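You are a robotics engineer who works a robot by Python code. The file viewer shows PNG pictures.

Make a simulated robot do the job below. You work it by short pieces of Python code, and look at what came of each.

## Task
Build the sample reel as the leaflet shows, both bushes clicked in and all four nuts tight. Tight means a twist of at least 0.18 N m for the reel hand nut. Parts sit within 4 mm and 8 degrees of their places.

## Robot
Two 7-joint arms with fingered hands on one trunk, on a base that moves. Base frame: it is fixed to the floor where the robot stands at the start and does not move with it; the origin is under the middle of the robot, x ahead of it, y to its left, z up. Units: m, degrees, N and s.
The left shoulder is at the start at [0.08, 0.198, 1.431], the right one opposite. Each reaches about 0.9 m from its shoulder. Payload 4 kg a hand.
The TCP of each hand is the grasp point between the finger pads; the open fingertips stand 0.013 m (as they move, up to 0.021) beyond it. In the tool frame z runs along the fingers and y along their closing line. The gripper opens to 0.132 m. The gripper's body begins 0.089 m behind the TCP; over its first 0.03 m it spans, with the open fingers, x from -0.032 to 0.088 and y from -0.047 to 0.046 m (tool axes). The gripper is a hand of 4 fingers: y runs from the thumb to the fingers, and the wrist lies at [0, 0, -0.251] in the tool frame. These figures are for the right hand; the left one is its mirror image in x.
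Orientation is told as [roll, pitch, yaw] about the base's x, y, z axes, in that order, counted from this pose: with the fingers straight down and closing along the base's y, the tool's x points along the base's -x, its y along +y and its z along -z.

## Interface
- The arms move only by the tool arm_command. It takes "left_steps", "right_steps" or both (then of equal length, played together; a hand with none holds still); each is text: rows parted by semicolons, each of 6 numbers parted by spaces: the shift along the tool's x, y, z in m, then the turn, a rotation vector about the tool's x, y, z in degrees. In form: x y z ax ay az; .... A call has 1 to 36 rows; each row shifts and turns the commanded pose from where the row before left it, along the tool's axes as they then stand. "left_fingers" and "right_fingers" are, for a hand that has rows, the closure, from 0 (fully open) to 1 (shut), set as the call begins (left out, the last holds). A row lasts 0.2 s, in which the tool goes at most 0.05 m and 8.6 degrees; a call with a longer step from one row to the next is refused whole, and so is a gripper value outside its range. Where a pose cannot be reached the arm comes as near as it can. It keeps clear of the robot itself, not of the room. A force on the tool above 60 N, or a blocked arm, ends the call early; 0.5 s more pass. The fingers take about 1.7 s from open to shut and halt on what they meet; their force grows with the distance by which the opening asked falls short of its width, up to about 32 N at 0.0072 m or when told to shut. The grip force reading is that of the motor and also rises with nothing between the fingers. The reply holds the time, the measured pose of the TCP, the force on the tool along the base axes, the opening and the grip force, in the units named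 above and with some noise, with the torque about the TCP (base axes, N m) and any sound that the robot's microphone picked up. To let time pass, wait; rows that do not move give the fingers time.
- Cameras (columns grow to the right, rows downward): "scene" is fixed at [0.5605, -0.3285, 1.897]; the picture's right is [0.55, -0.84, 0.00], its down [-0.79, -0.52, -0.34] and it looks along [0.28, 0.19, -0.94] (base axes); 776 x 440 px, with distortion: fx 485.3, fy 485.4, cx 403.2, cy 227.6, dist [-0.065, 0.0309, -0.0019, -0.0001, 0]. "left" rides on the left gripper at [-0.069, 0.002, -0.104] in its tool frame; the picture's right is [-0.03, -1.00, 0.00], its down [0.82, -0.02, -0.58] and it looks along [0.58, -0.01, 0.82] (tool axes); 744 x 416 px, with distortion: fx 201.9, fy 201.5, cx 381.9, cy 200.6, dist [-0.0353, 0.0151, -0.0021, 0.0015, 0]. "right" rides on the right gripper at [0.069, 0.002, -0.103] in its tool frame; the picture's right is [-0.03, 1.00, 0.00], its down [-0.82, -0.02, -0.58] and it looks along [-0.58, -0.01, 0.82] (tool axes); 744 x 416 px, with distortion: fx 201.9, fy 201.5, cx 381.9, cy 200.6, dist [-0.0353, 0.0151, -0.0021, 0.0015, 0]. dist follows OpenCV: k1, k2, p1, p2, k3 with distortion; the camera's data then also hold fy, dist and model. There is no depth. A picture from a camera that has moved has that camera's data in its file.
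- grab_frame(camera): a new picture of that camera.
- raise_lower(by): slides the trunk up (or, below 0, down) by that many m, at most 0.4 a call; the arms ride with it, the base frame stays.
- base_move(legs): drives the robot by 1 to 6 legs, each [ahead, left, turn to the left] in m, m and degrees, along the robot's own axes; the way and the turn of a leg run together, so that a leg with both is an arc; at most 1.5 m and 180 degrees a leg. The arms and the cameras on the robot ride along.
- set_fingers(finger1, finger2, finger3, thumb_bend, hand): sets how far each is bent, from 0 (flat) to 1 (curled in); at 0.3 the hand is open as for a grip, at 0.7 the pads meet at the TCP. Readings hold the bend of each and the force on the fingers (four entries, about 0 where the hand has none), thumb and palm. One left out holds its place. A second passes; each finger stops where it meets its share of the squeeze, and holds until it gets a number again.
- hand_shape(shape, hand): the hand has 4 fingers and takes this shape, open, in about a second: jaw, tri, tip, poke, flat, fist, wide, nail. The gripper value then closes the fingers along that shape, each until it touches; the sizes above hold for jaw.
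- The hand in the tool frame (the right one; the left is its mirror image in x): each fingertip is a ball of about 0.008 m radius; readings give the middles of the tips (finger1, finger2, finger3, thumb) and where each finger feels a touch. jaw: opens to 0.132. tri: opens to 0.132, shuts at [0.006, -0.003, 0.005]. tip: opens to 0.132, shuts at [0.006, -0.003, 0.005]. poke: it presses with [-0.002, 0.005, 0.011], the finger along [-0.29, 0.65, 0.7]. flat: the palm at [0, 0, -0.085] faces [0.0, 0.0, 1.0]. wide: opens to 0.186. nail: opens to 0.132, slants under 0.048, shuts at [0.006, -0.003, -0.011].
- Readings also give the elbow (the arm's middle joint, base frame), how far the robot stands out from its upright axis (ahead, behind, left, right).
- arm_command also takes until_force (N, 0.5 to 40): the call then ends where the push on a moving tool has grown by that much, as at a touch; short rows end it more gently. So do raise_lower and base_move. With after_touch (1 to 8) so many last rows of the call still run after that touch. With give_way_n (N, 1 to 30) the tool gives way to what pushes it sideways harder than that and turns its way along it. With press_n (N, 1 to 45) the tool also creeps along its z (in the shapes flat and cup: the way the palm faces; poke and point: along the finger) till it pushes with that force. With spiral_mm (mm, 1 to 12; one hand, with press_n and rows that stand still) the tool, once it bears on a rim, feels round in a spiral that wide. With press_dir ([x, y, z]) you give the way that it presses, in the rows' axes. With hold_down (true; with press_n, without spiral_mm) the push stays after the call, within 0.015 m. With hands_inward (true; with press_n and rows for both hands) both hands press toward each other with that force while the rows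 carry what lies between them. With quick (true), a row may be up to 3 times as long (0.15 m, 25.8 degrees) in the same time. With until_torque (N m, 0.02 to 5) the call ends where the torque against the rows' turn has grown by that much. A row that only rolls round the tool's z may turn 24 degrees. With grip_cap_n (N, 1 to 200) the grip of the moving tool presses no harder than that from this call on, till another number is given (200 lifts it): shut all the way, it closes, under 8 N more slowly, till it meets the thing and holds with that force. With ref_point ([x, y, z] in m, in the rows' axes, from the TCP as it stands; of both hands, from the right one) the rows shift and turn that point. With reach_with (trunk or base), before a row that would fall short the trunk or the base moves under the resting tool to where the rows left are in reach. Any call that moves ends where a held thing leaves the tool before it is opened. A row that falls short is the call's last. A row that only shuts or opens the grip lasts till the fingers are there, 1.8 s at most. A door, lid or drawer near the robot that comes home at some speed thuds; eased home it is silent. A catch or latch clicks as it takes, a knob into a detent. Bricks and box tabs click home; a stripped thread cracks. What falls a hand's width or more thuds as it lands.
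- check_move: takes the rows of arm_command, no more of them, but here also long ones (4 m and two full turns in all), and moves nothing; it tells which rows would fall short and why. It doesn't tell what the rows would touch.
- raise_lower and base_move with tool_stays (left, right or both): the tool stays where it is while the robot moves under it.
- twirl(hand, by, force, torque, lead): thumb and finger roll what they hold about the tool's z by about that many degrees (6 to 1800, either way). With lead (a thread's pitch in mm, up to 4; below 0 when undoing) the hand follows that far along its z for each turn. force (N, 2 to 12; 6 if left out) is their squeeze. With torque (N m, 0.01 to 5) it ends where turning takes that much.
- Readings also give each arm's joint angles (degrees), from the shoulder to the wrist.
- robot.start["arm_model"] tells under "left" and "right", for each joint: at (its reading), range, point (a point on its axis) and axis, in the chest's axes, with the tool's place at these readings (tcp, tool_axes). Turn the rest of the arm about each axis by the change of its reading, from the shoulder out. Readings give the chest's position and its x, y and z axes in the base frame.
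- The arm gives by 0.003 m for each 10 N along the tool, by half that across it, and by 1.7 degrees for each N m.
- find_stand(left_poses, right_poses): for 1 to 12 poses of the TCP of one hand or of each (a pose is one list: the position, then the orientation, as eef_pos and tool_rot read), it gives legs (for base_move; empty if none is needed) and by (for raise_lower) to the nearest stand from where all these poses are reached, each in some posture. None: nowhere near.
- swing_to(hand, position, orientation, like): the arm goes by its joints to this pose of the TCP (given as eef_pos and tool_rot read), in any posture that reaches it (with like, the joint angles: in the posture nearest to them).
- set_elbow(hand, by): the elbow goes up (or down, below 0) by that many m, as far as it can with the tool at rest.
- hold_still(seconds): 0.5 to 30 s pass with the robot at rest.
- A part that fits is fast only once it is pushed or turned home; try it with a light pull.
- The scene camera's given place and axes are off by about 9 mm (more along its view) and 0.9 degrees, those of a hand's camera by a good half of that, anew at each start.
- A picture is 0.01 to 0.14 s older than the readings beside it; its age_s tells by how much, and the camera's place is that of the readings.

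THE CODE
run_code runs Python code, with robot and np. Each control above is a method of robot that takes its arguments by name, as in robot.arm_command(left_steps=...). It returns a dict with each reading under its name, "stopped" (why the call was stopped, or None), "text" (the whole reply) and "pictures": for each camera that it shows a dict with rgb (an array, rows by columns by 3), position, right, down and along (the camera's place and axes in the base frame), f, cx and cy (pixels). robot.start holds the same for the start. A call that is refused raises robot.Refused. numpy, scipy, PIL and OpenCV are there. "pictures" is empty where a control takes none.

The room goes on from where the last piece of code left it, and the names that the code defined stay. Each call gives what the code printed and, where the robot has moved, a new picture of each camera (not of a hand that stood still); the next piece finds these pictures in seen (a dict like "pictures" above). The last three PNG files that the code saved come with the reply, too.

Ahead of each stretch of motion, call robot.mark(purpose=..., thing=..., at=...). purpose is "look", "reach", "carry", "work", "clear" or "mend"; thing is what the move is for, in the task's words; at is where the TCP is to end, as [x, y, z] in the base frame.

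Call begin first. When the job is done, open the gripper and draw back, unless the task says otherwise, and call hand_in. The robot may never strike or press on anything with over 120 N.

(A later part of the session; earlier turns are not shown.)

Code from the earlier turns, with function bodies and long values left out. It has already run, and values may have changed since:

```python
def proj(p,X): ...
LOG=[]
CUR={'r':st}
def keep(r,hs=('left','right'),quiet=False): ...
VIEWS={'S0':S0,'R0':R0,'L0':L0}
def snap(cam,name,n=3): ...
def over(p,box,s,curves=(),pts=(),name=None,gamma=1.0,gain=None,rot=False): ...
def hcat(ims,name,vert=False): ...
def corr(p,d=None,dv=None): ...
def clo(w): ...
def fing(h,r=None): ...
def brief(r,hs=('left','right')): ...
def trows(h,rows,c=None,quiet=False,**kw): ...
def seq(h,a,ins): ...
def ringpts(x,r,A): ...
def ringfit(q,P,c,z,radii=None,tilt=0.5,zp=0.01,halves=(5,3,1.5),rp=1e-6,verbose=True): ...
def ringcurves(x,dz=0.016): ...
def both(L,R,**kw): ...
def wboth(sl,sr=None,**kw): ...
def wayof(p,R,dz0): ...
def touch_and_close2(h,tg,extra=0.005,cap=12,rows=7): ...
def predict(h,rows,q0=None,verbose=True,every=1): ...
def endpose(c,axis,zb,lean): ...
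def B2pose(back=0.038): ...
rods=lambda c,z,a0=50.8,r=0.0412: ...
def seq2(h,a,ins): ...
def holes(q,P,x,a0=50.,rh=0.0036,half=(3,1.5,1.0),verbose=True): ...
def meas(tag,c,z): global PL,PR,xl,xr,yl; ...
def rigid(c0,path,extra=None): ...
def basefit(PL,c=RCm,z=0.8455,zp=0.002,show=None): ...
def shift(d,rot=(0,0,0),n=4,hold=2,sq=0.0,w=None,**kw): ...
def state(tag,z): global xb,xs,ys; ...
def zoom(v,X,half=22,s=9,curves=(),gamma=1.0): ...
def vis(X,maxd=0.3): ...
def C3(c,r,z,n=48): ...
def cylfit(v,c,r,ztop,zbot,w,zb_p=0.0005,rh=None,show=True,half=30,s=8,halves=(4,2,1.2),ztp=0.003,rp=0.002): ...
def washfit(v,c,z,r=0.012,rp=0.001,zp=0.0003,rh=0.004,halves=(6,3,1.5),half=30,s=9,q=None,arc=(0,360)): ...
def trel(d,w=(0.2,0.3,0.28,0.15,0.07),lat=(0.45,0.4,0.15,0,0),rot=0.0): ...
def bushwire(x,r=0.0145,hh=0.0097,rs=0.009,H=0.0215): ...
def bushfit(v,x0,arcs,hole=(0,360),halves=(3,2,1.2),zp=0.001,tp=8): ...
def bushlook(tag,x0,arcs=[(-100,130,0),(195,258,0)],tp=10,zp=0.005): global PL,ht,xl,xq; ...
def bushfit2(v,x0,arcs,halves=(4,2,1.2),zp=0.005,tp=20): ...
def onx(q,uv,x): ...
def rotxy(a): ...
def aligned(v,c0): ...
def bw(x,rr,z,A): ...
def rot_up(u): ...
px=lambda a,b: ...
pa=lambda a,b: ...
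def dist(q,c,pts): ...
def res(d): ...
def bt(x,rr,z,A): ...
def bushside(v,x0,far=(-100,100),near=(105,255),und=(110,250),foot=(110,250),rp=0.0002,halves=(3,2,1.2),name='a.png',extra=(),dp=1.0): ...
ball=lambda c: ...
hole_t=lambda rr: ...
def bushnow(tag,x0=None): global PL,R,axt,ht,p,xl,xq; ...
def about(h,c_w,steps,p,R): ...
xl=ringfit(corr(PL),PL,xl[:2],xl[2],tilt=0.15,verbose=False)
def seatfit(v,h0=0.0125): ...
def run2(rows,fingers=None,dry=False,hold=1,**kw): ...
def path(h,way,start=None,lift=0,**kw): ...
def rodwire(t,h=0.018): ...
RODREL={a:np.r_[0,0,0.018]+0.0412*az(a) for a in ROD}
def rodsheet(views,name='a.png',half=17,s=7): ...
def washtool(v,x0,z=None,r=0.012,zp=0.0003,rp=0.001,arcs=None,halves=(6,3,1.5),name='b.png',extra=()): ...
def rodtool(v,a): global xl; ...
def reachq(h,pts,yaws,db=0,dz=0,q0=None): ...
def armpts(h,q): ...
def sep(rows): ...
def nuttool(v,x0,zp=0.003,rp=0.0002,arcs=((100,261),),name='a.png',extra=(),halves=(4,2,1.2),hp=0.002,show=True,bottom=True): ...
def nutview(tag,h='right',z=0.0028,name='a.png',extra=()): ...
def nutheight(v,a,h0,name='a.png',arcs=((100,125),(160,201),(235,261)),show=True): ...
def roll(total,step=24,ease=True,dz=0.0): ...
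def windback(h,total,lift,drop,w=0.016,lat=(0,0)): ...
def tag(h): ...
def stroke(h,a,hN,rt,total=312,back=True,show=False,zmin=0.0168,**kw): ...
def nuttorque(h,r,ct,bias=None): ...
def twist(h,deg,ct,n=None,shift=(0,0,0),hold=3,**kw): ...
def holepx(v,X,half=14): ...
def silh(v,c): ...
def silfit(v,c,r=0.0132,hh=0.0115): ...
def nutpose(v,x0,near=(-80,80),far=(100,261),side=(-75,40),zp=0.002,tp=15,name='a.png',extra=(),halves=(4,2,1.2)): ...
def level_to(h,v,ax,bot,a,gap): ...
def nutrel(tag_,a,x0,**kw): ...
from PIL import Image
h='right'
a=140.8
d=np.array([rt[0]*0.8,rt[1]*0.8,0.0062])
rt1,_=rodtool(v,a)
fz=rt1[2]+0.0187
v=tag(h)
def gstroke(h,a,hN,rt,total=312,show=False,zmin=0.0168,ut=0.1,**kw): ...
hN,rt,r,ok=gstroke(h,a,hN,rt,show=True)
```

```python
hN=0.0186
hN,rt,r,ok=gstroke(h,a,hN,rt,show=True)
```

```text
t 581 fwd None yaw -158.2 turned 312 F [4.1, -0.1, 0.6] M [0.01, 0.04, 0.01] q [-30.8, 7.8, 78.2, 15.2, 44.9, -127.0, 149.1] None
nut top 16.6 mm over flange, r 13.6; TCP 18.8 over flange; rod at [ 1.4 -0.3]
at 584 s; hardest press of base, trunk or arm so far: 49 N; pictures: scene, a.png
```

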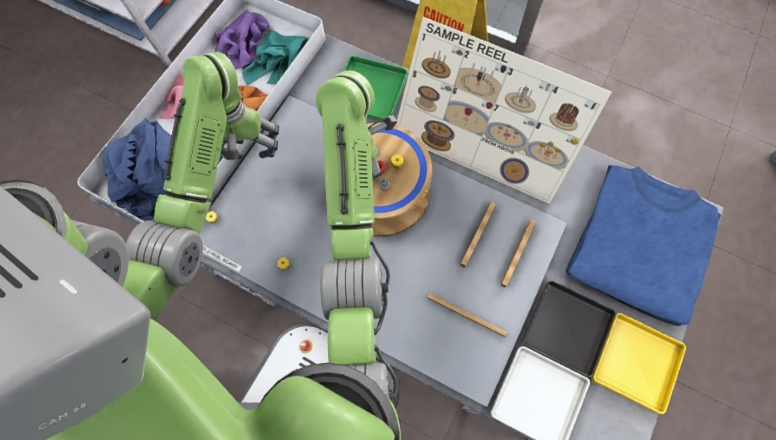

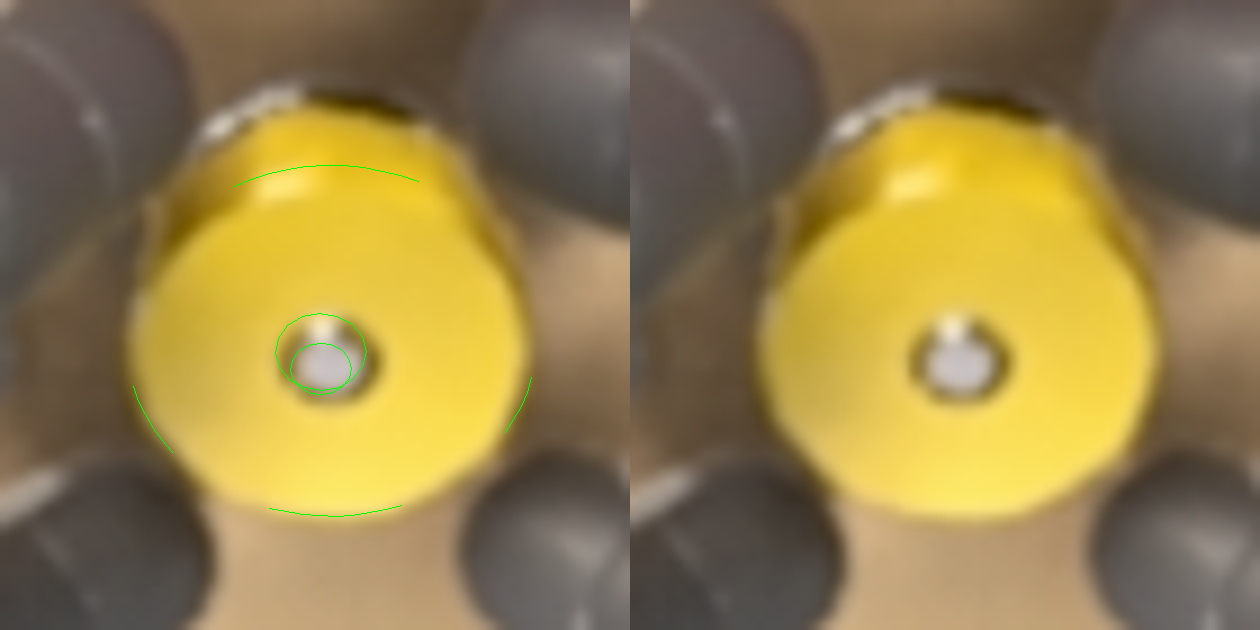

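```python
hN=0.0178
hN,rt,r,ok=gstroke(h,a,hN,rt,show=True); print(ok); fing(h)
```

```text
t 589 fwd None yaw -158.1 turned 312 F [-0.7, -1.6, -2.5] M [-0.02, 0.02, 0.03] q [-30.9, 8.0, 77.6, 16.6, 45.7, -128.5, 149.9] None
nut top 15.3 mm over flange, r 13.9; TCP 17.8 over flange; rod at [-0.2  0.7]
True
  tips [[0.0178, 0.0157, 0.0051], [-0.0182, 0.0161, 0.0049], [-0.0178, -0.0157, 0.0048], [0.0177, -0.0164, 0.0049]] bend [0.65, 0.65, 0.65, 0.65] ff [0.0, 0.0, 0.1, 0.0, 0.1, 0.0]
at 593 s; hardest press of base, trunk or arm so far: 49 N; pictures: scene, a.png
```

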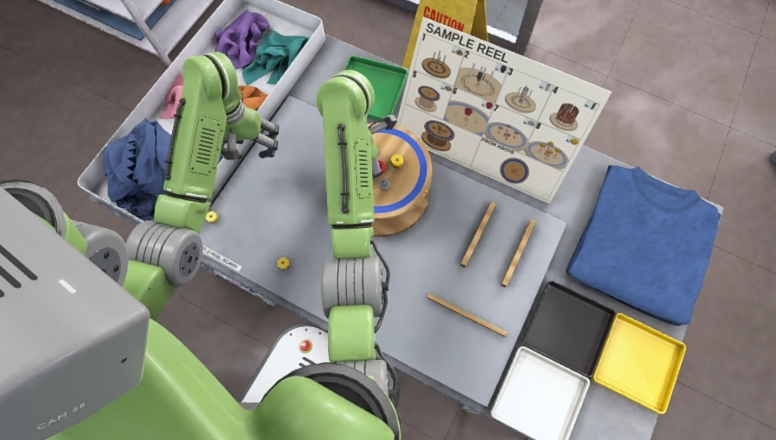

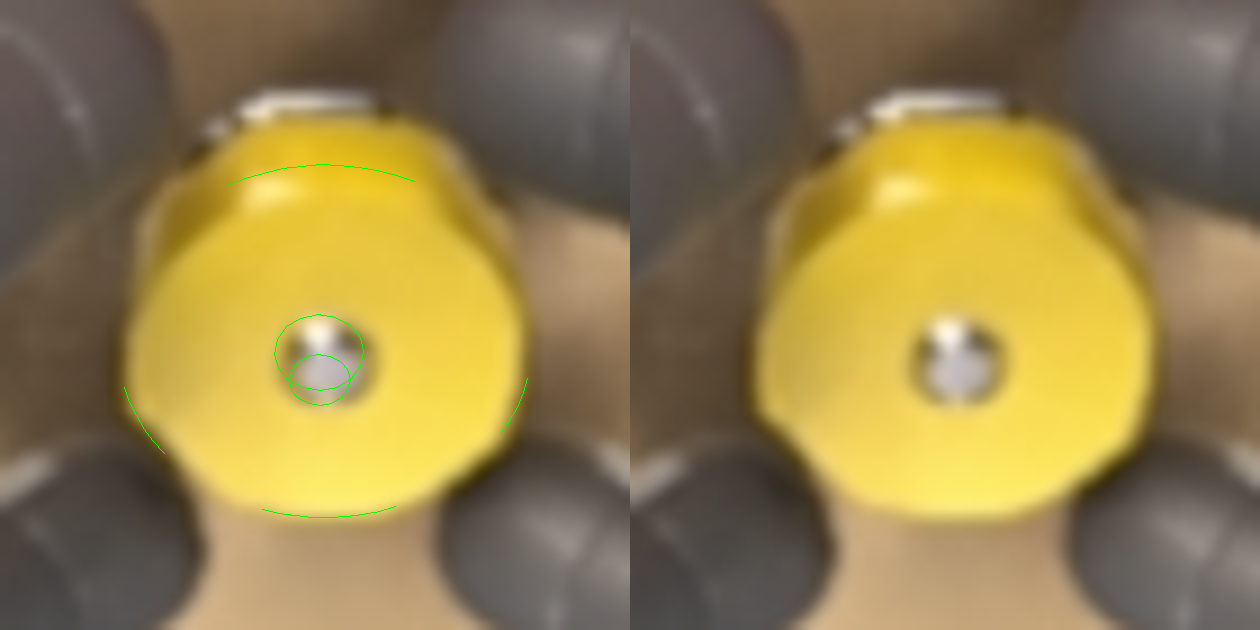

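```python
hN=0.0174
hN,rt,r,ok=gstroke(h,a,hN,rt,show=True,ut=0.09); print(ok); fing(h)
```

```text
t 596 fwd stopped in row 13 (right hand): the torque grew by the amount asked; the commanded pose is now the measured one yaw -61.8 turned 216 F [-2.6, -2.0, -0.4] M [0.0, -0.02, -0.06] q [-30.9, 8.0, 78.1, 15.7, 45.1, -127.7, 52.9] None
False
  tips [[0.0179, 0.0012, 0.0022], [-0.0183, 0.0033, 0.0035], [-0.0178, -0.0027, 0.003], [0.0193, -0.0048, 0.0055]] bend [0.73, 0.72, 0.73, 0.7] ff [0.0, 0.0, 0.0, 0.0, 0.0, 0.1]
at 596 s; hardest press of base, trunk or arm so far: 49 N; pictures: scene, right
```

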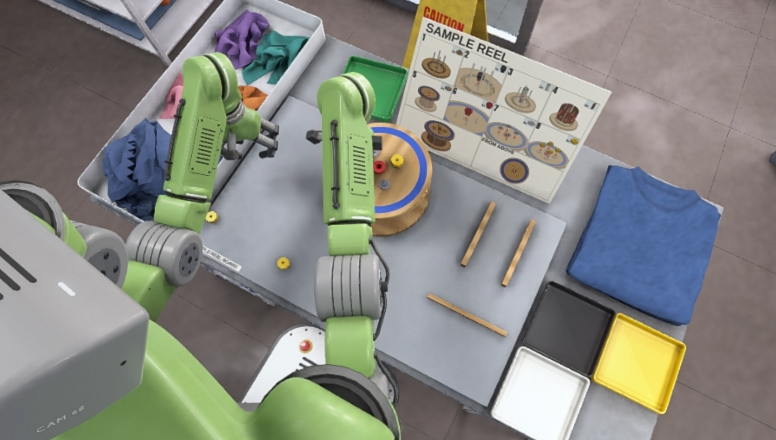

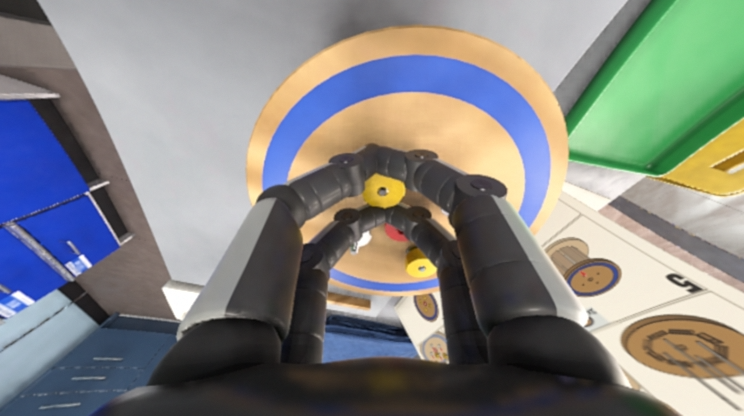

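```python
r,T,Ft=twist(h,24,np.array([0,0,0.005]),n=3,hold=2); print(r[h+'_moment'])
```

```text
t 597.4 yaw -85.3 torque 0.060 Ftool [-1.   1.3  0.4] ff [0.1, 0.0, 0.1, 0.0, 0.0] tips [[17.9, 1.2, 2.2], [-18.3, 5.3, 4.6], [-18.3, -0.9, 1.5], [19.3, -4.8, 5.5]] None None
[-0.01, -0.01, 0.06]
at 597 s; hardest press of base, trunk or arm so far: 49 N; pictures: scene, right
```

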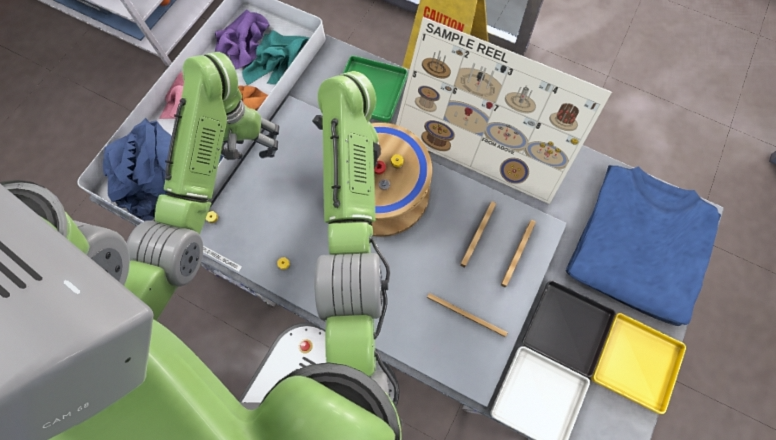

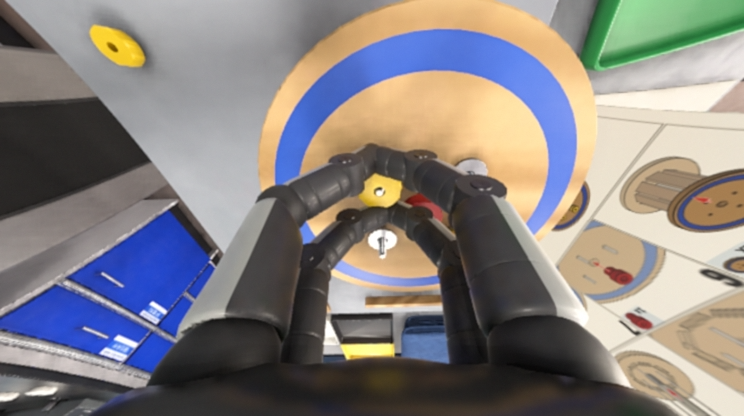

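```python
r,T,Ft=twist(h,24,np.array([0,0,0.005]),n=3,hold=2); print(r[h+'_moment'])
```

```text
t 598.5 yaw -109.3 torque 0.160 Ftool [-1.8  0.7 -0.1] ff [0.0, 0.0, 0.0, 0.0, 0.0] tips [[18.6, 0.2, 1.9], [-18.3, 5.3, 4.6], [-18.3, -0.9, 1.5], [19.3, -4.8, 5.5]] None None
[-0.02, -0.01, 0.16]
at 599 s; hardest press of base, trunk or arm so far: 49 N; pictures: scene, right
```

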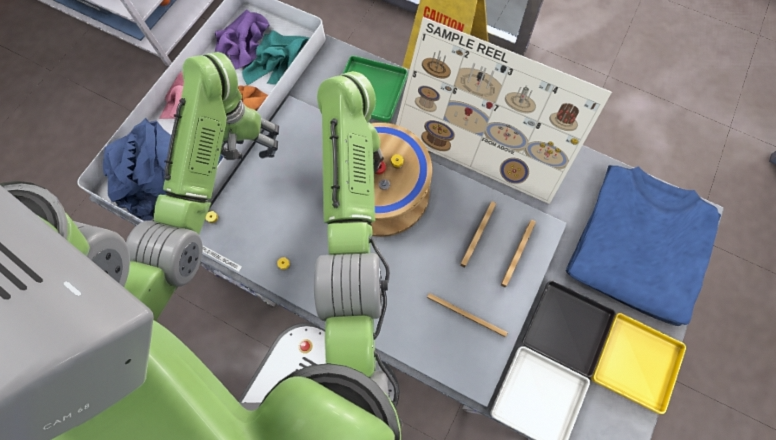

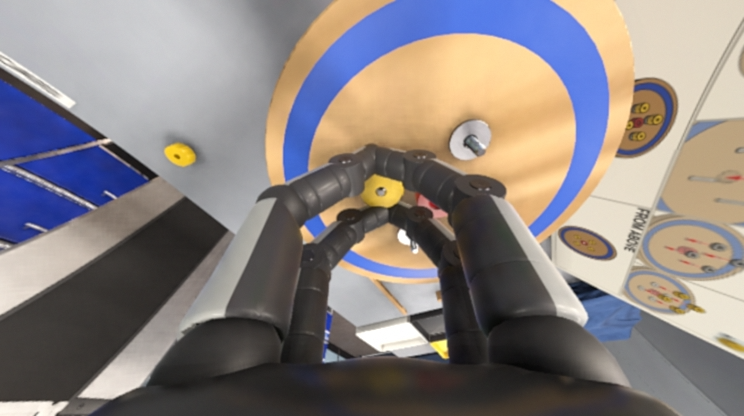

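```python
r,T,Ft=twist(h,12,np.array([0,0,0.005]),n=3,hold=3,grip_cap_n=32,c=1.0); print(r[h+'_moment'],r[h+'_gripper_force'])
```

```text
t 599.8 yaw -121.3 torque 0.120 Ftool [-2.1  2.9 -1.1] ff [0.0, 0.0, 0.0, 0.0, 0.1] tips [[18.6, 0.2, 1.9], [-18.3, 5.3, 4.6], [-18.3, -0.9, 1.5], [19.3, -4.8, 5.5]] None None
[-0.01, 0.0, 0.12] 31.6
at 600 s; hardest press of base, trunk or arm so far: 49 N; pictures: scene, right
```

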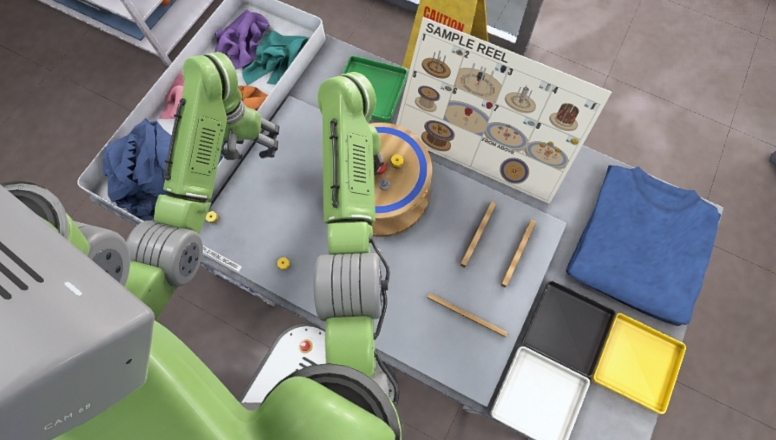

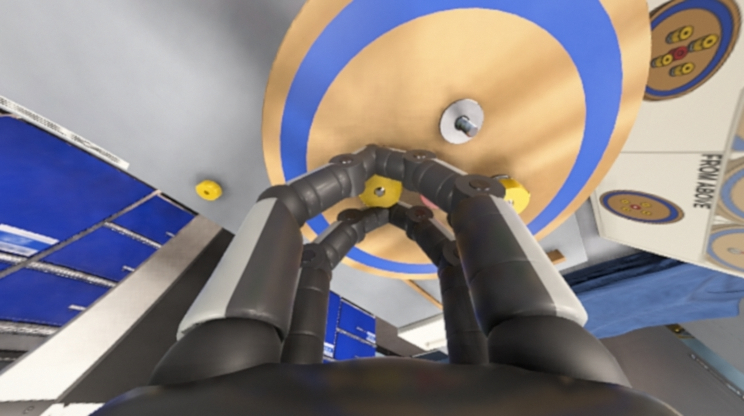

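```python
v=tag(h); snap(h,v,1); rt1,xr=rodtool(v,a); fz=rt1[2]+0.0187; print('TCP over flange',fz,rt1,xr)
lift=0.0265-fz
rows=[np.array([0,0,-lift*0.3,0,0,0]),np.array([0,0,-lift*0.7,0,0,-8.0])]+roll(-83)
r=trows(h,rows,c=clo(0.016)); assert not r['stopped']
v=tag(h); snap(h,v,3); rt,xr=rodtool(v,a); print(rt,rt[2]+0.0187,xr)
```

```text
TCP over flange 0.017297721023162058 [ 0.0001 -0.0015 -0.0014] [ 0.9289 -0.0229  0.9542  0.2072 -0.1102  0.0883  0.1041]
t=601.6 stopped: None
  R [0.9005, 0.0038, 0.9787] [-0.1, -0.3, -30.1] F [-0.1, -0.9, -0.5] M [0.02, -0.01, 0.01] w 0.0168 g 0.0 q [-30.9, 8.5, 73.7, 24.3, 50.1, -135.0, 26.3] chest z 1.3341
  * hardest press of base, trunk or arm so far : 49 N
  * stops so far : 1
  tips [[0.0182, 0.0167, 0.0051], [-0.018, 0.0155, 0.0047], [-0.0182, -0.0166, 0.0052], [0.0184, -0.0156, 0.0049]] bend [0.65, 0.65, 0.65, 0.64] ff [0.0, 0.0, 0.0, 0.0, 0.1, 0.0]
[ 0.0001 -0.0002  0.0078] 0.026503660564619825 [ 0.9294 -0.0228  0.9546 -0.0385  0.1924  0.0883  0.1041]
at 602 s; hardest press of base, trunk or arm so far: 49 N; pictures: scene, right
```

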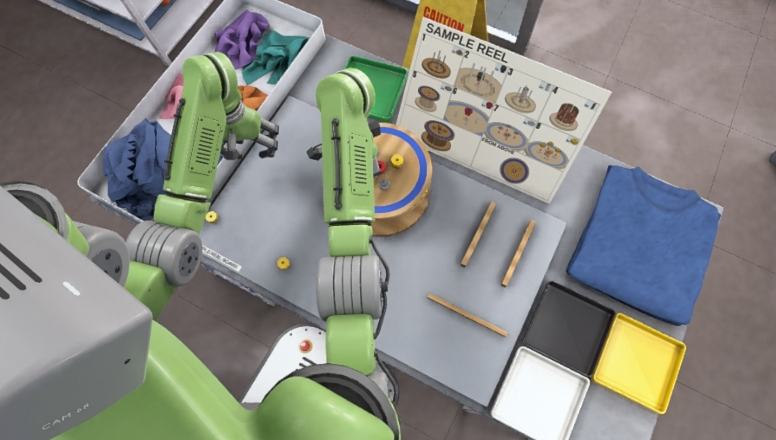

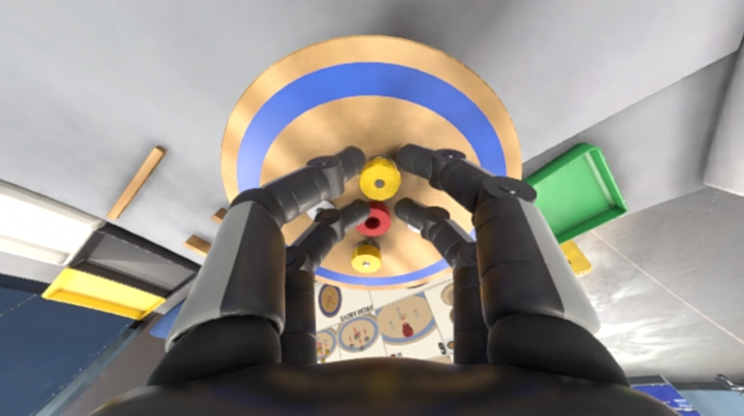

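```python
ct=np.array([-0.0184,0,0.005])
d=np.array([rt[0]+0.0184,rt[1],rt[2]+0.0187-0.0168])
r=trows(h,[np.zeros(6)]+[np.r_[d[0]*p,d[1]*p,d[2]*q,0,0,0] for p,q in ((0.4,0),(0.4,0.25),(0.2,0.45),(0,0.3))],c=clo(0.037),grip_cap_n=32); assert not r['stopped']
v=tag(h); snap(h,v,3); rt,xr=rodtool(v,a); print(rt,rt[2]+0.0187)
assert abs(rt[0]+0.0184)<0.0018 and abs(rt[1])<0.002 and np.linalg.norm(r[h+'_contact_force'])<3
r=keep(robot.set_fingers(finger2=0.78,finger3=0.78,hand=h),hs=(h,)); fing(h)
```

```text
t=604.1 stopped: None
  R [0.8833, 0.0115, 0.9695] [-0.1, -0.3, -30.2] F [-0.9, 0.2, -0.3] M [0.0, 0.01, 0.0] w 0.0372 g 0.1 q [-32.7, 5.3, 75.0, 25.5, 49.2, -133.8, 27.5] chest z 1.3341
  * hardest press of base, trunk or arm so far : 49 N
  * stops so far : 1
  tips [[0.0175, 0.0262, 0.0052], [-0.0191, 0.0251, 0.0052], [-0.019, -0.0267, 0.0052], [0.0183, -0.0262, 0.0048]] bend [0.59, 0.59, 0.59, 0.59] ff [0.0, 0.1, 0.0, 0.1, 0.1, 0.0]
[-0.0188  0.0013 -0.0023] 0.01644596544801765
t=604.9 stopped: None
  R [0.8837, 0.0114, 0.9691] [-0.1, -0.3, -30.3] F [0.2, -0.3, 0.3] M [0.02, 0.03, -0.04] w 0.0375 g 9.4 q [-32.7, 5.3, 75.0, 25.5, 49.2, -133.7, 27.5] chest z 1.3341
  * right_mean force : [0.3, -0.16, 0.15]
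  * right_touch : [None, [-0.0167, 0.014, 0.0051], [-0.0187, -0.0128, 0.0043], None]
  * hardest press of base, trunk or arm so far : 49 N
  * stops so far : 1
  tips [[0.0175, 0.0262, 0.0052], [-0.0186, 0.0187, 0.0045], [-0.0175, -0.0196, 0.0042], [0.0183, -0.0262, 0.0048]] bend [0.59, 0.64, 0.64, 0.59] ff [0.0, 9.3, 9.2, 0.0, 0.1, 0.0]
at 605 s; hardest press of base, trunk or arm so far: 49 N; pictures: scene, right
```

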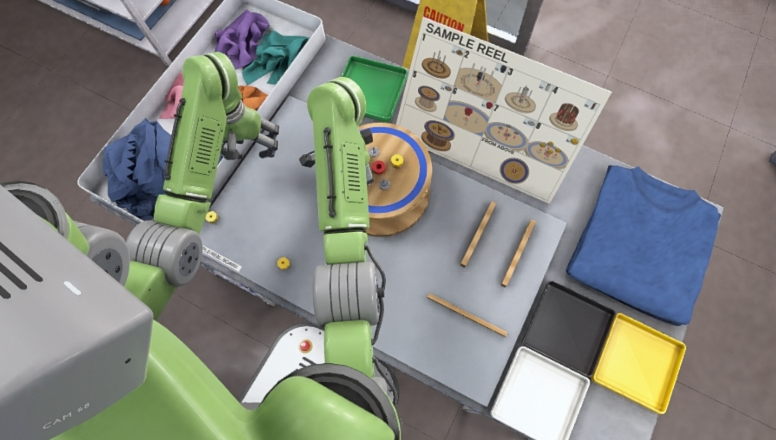

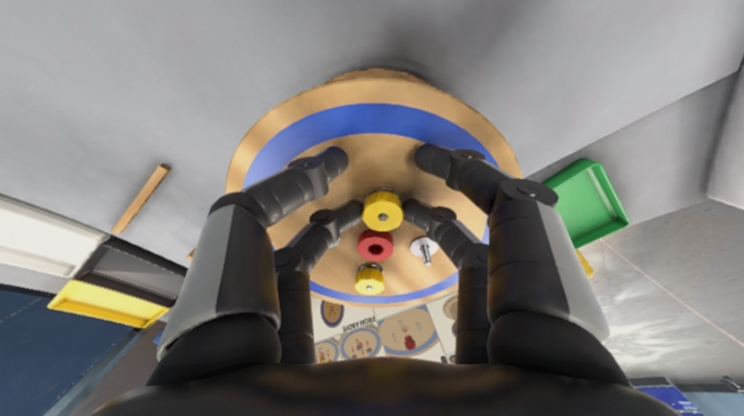

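```python
vb=tag(h); snap(h,vb,3)
r,T,Ft=twist(h,9,ct); print(r[h+'_moment'])
```

```text
t 606.2 yaw -39.2 torque 0.056 Ftool [-0.3  0.2 -0.2] ff [0.0, 8.6, 8.3, 0.1, 0.0] tips [[17.5, 26.2, 5.2], [-18.6, 18.7, 4.5], [-17.8, -17.6, 4.7], [18.3, -26.2, 4.8]] None None
[0.02, 0.05, 0.06]
at 606 s; hardest press of base, trunk or arm so far: 49 N; pictures: scene, right
```

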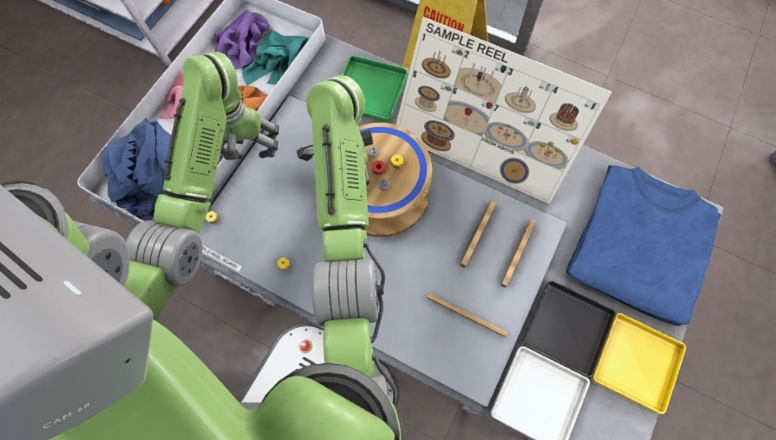

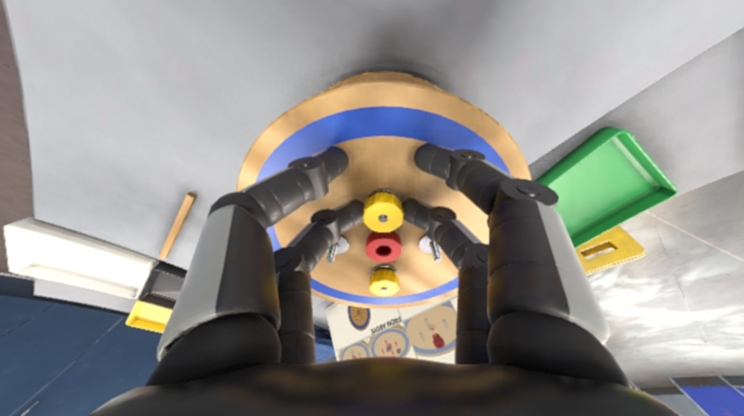

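```python
r,T,Ft=twist(h,9,ct); print(r[h+'_moment'])
```

```text
t 607.5 yaw -48.0 torque 0.099 Ftool [-0.4  0.1  0.1] ff [0.0, 9.4, 9.2, 0.0, 0.1] tips [[17.5, 26.2, 5.2], [-18.2, 18.4, 3.5], [-17.8, -17.6, 4.7], [18.3, -26.2, 4.8]] None None
[0.0, 0.0, 0.1]
at 608 s; hardest press of base, trunk or arm so far: 49 N; pictures: scene, right
```

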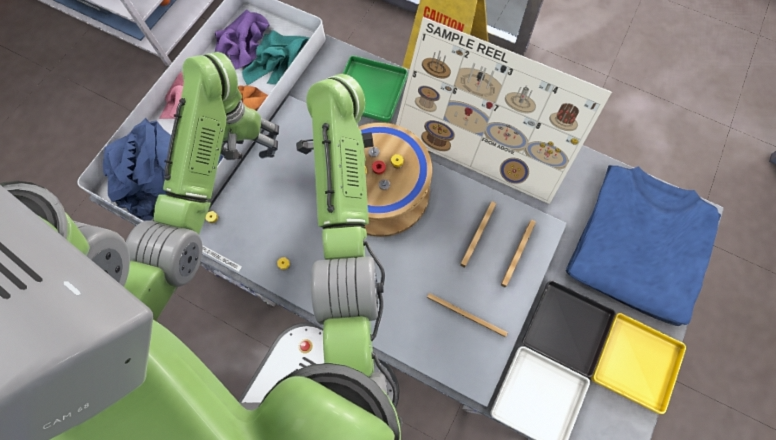

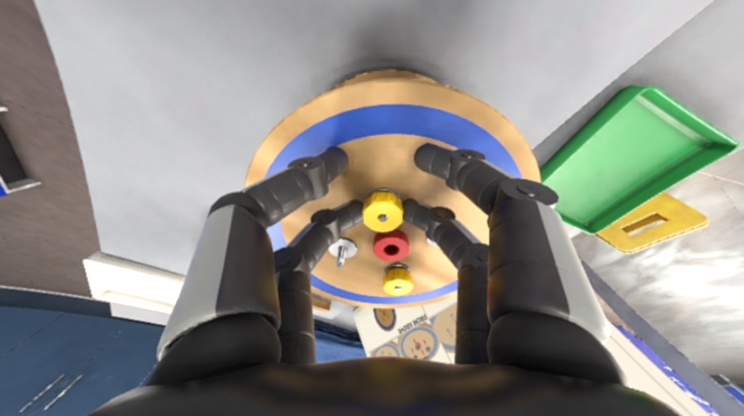

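```python
r,T,Ft=twist(h,12,ct); print(r[h+'_moment'])
vc=tag(h); snap(h,vc,3)
ims=[Image.fromarray(VIEWS[k]['rgb'].astype(np.uint8)).crop((340,175,430,250)).resize((630,525),Image.BICUBIC) for k in (vb,vc)]
hcat(ims,'a.png')
```

```text
t 609.0 yaw -59.9 torque 0.181 Ftool [-0.2 -1.1 -0.4] ff [0.1, 10.6, 11.6, 0.0, 0.0] tips [[17.5, 26.2, 5.2], [-18.2, 18.4, 3.5], [-17.8, -17.6, 4.7], [18.3, -26.2, 4.8]] None None
[-0.01, 0.0, 0.16]
at 609 s; hardest press of base, trunk or arm so far: 49 N; pictures: scene, right, a.png
```

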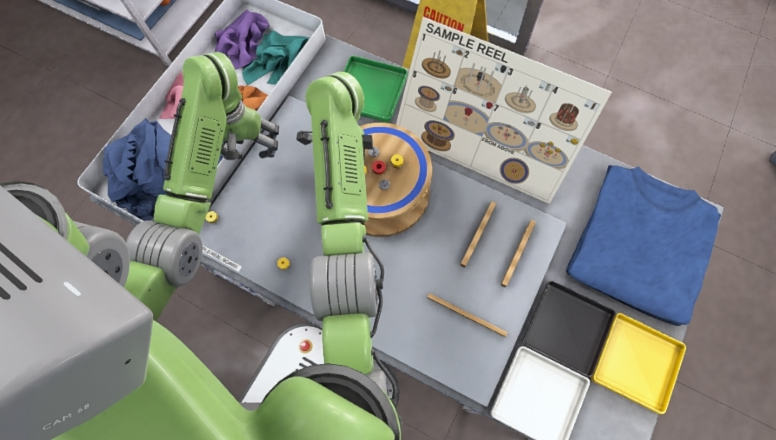

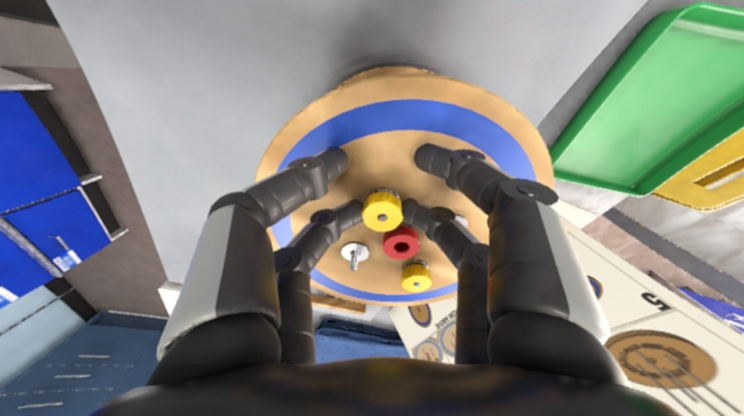

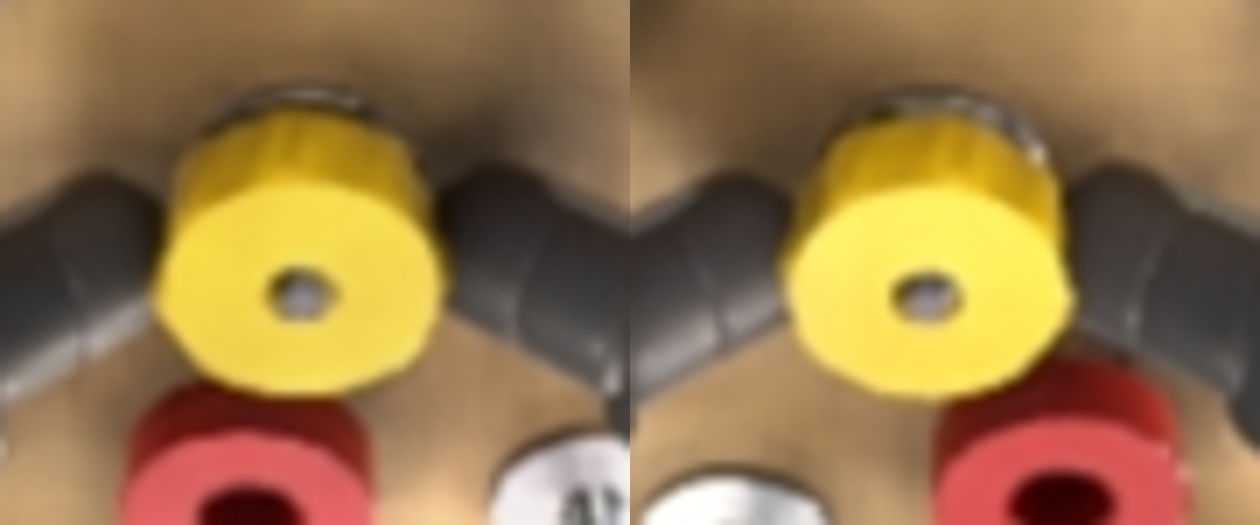

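```python
r,T,Ft=twist(h,12,ct); print(r[h+'_moment'])
vd=tag(h); snap(h,vd,3)
ims=[Image.fromarray(VIEWS[k]['rgb'].astype(np.uint8)).crop((340,175,430,250)).resize((630,525),Image.BICUBIC) for k in (vc,vd)]
hcat(ims,'a.png')
```

```text
t 610.5 yaw -72.0 torque 0.223 Ftool [-1.1 -0.1 -0. ] ff [0.0, 11.6, 12.8, 0.1, 0.0] tips [[17.5, 26.2, 5.2], [-18.2, 18.4, 3.5], [-17.8, -17.6, 4.7], [18.3, -26.2, 4.8]] None None
[0.02, 0.05, 0.22]
at 611 s; hardest press of base, trunk or arm so far: 49 N; pictures: scene, right, a.png
```

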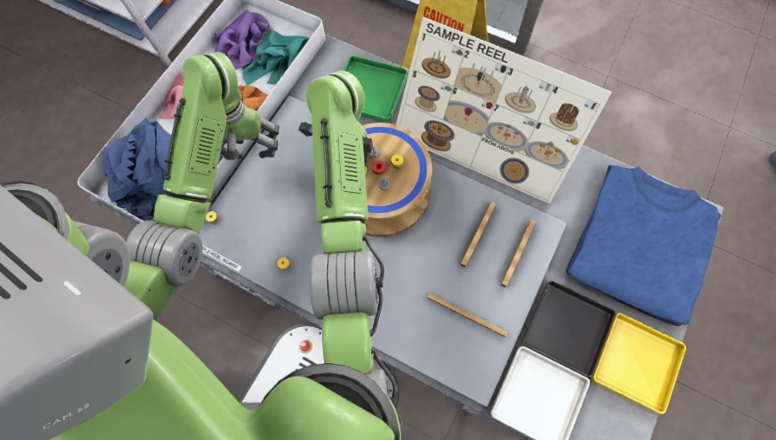

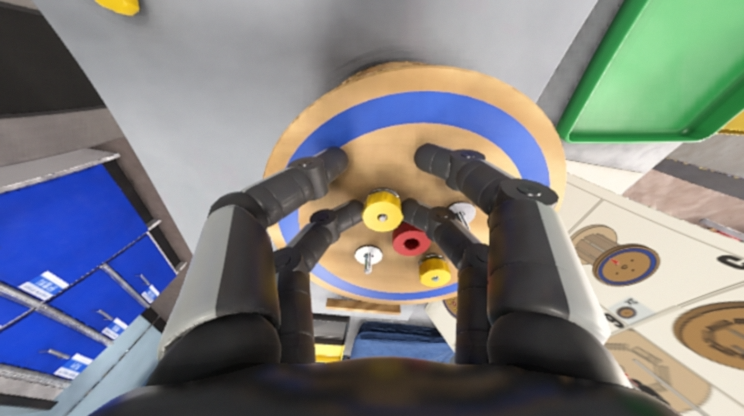

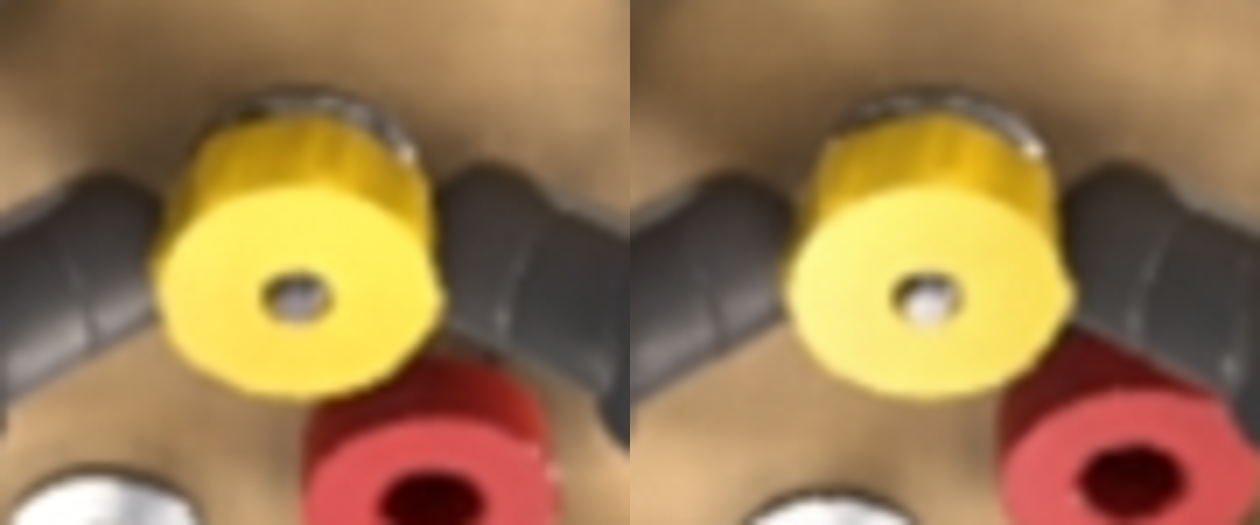

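```python
for k in (vb,vc,vd):
    P=VIEWS[k]; x=ringfit(corr(P),P,xl[:2],xl[2],tilt=0.15,verbose=False)
    q=corr(P); rgb=P['rgb'].astype(float)
    m=(rgb[...,0]>170)&(rgb[...,1]>150)&(rgb[...,2]<0.55*rgb[...,1])
    import scipy.ndimage as ndi
    lab,n=ndi.label(m); u=proj(q,x[:3]+RODREL[320.8]-np.array([0,0,0.004]))
    l=lab[int(u[1]),int(u[0])]; 
    yy,xx=np.nonzero((lab==l)) if l else (np.array([0]),np.array([0]))
    print(k,x[:3].round(4),'pred',np.round(u,1),'blob',xx.mean().round(1),yy.mean().round(1),len(xx))
ims=[]
for k in (vb,vd):
    P=VIEWS[k]; q=corr(P); x=ringfit(q,P,xl[:2],xl[2],tilt=0.15,verbose=False)
    cs=[C3(x[:3]+RODREL[b],0.002,(x[:3]+RODREL[b])[2],16) for b in RODREL]+[C3(x[:3],0.0144,x[2]+0.0098,32)]
    ims.append(over(q,(320,180,470,305),4,cs))
hcat(ims,'a.png')
```

```text
R229 [ 0.9296 -0.0224  0.9551] pred [369.3 283.9] blob 0.0 0.0 1
R230 [ 0.9293 -0.0225  0.9552] pred [415.8 280.6] blob 416.4 281.0 381
R231 [ 0.9304 -0.0228  0.9557] pred [434.2 275.1] blob 436.0 275.8 447
at 611 s; hardest press of base, trunk or arm so far: 49 N; pictures: a.png
```

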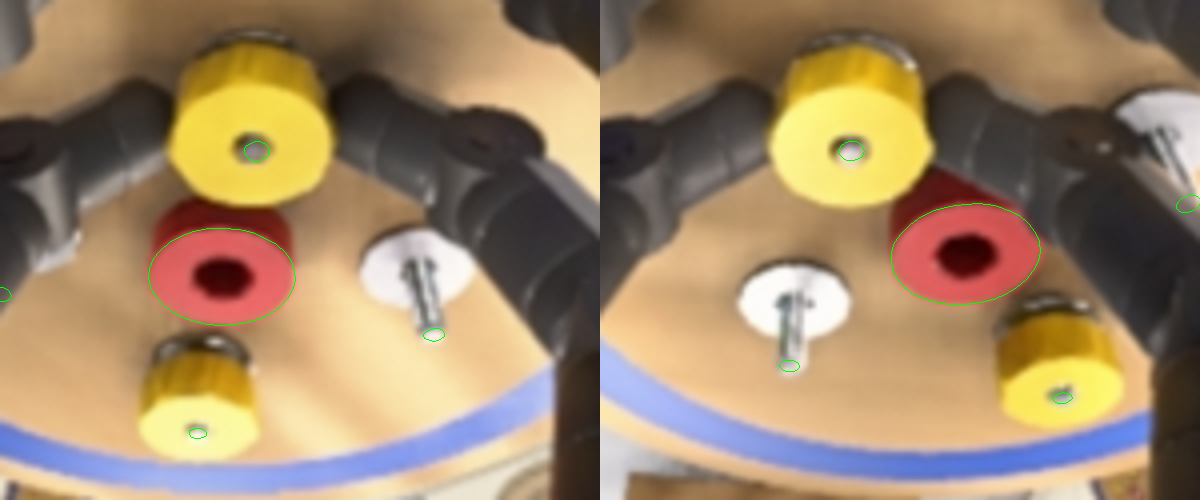

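```python
r,T,Ft=twist(h,7,ct); print(r[h+'_moment'])
```

```text
t 611.8 yaw -78.7 torque 0.213 Ftool [-0.4  0.4 -0.3] ff [0.1, 12.4, 11.3, 0.0, 0.0] tips [[17.5, 26.2, 5.2], [-18.2, 18.4, 3.5], [-17.8, -17.6, 4.7], [18.3, -26.2, 4.8]] None None
[0.01, 0.01, 0.22]
at 612 s; hardest press of base, trunk or arm so far: 49 N; pictures: scene, right
```

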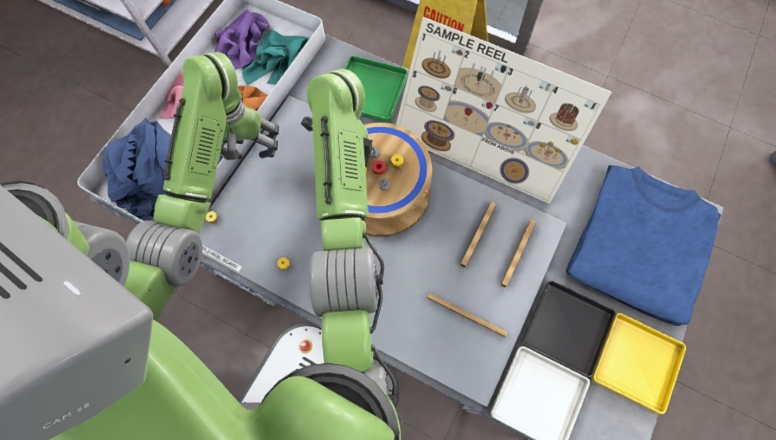

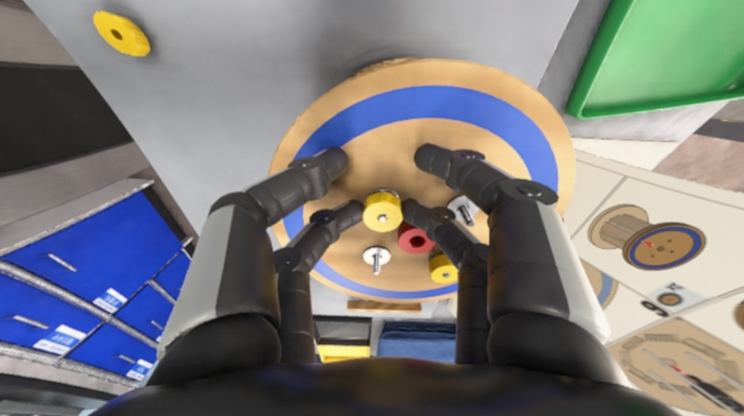

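```python
Ts=[]
for i in range(3):
    r=keep(robot.hold_still(seconds=0.5),quiet=True); Ts.append(nuttorque(h,r,ct)[0])
print(np.round(Ts,3),np.mean(Ts)); print([k for k in r if 'mean' in k])
ve=tag(h); snap(h,ve,3)
ims=[]
for k in (vd,ve):
    P=VIEWS[k]; q=corr(P); x=ringfit(q,P,xl[:2],xl[2],tilt=0.15,verbose=False); print(x[:3].round(4))
    cs=[C3(x[:3]+RODREL[b],0.002,(x[:3]+RODREL[b])[2],16) for b in RODREL]+[C3(x[:3],0.0144,x[2]+0.0098,32)]
    ims.append(over(q,(345,180,470,295),5,cs))
hcat(ims,'a.png')
free=[l['right_moment'][2] for l in LOG if abs(l['right_moment'][2])<0.09 and sum(l['right_finger forces'])<0.6]
print('free Mz mean/std',np.mean(free[-60:]),np.std(free[-60:]))
```

```text
[0.191 0.243 0.255] 0.22930137627747973
['left_mean force', 'right_mean force']
[ 0.9304 -0.0228  0.9557]
[ 0.9298 -0.0216  0.9549]
free Mz mean/std 0.006000000000000001 0.02511307760244982
at 613 s; hardest press of base, trunk or arm so far: 49 N; pictures: scene, a.png
```

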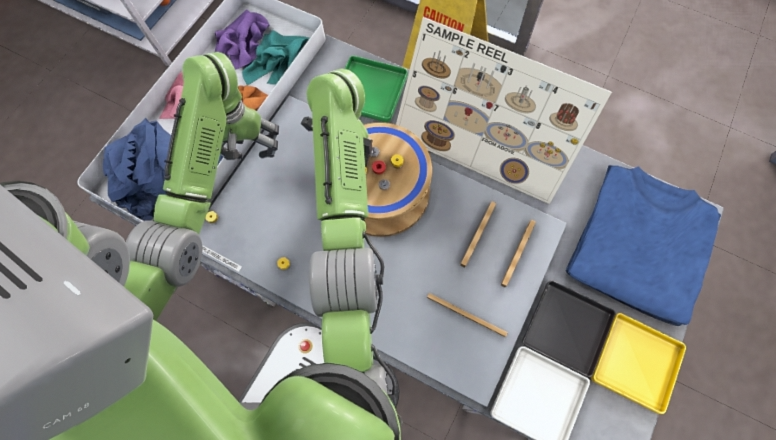

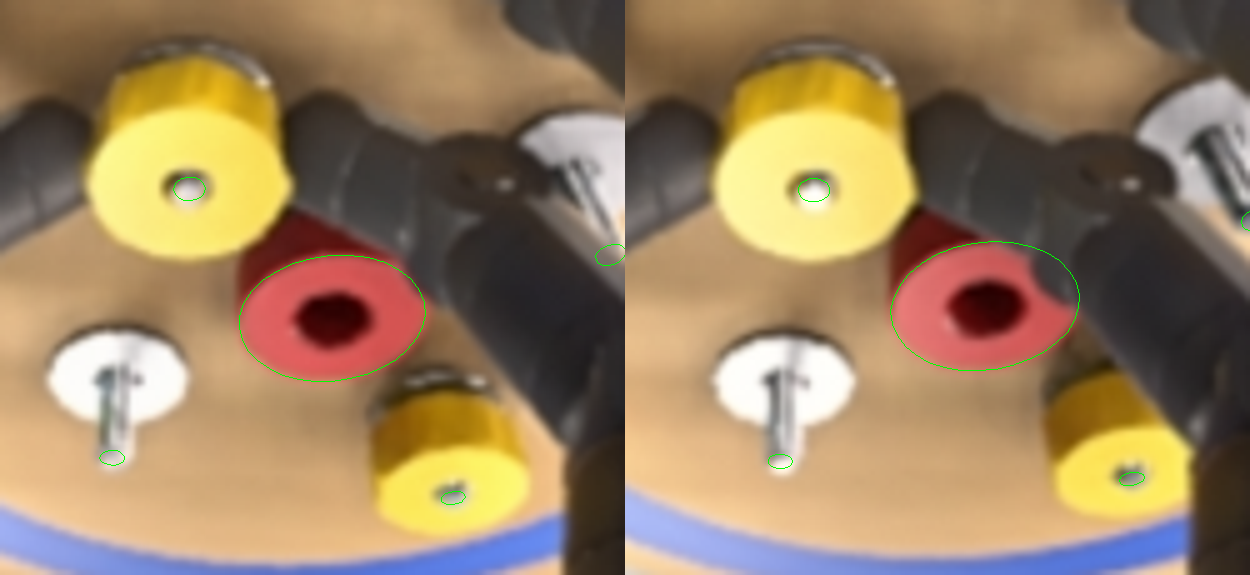

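```python
r,T,Ft=twist(h,8,ct); Ts=[T]
for i in range(2):
    r=keep(robot.hold_still(seconds=0.5),quiet=True); Ts.append(nuttorque(h,r,ct)[0])
print(np.round(Ts,3),np.mean(Ts))
vf=tag(h); snap(h,vf,3)
ims=[]
for k in (ve,vf):
    P=VIEWS[k]; q=corr(P); x=ringfit(q,P,xl[:2],xl[2],tilt=0.15,verbose=False); print(x[:3].round(4))
    cs=[C3(x[:3]+RODREL[b],0.002,(x[:3]+RODREL[b])[2],16) for b in RODREL]+[C3(x[:3],0.0144,x[2]+0.0098,32)]
    ims.append(over(q,(345,180,470,295),5,cs))
hcat(ims,'a.png')
```

```text
t 614.6 yaw -87.0 torque 0.109 Ftool [5.4 0.  0.6] ff [0.0, 10.9, 8.3, 0.1, 0.0] tips [[17.5, 26.2, 5.2], [-18.2, 18.4, 3.5], [-17.8, -17.6, 4.7], [18.3, -26.2, 4.8]] None None
[0.109 0.079 0.094] 0.09422857226842596
[ 0.9298 -0.0216  0.9549]
[ 0.9305 -0.0221  0.9552]
at 616 s; hardest press of base, trunk or arm so far: 49 N; pictures: scene, right, a.png
```

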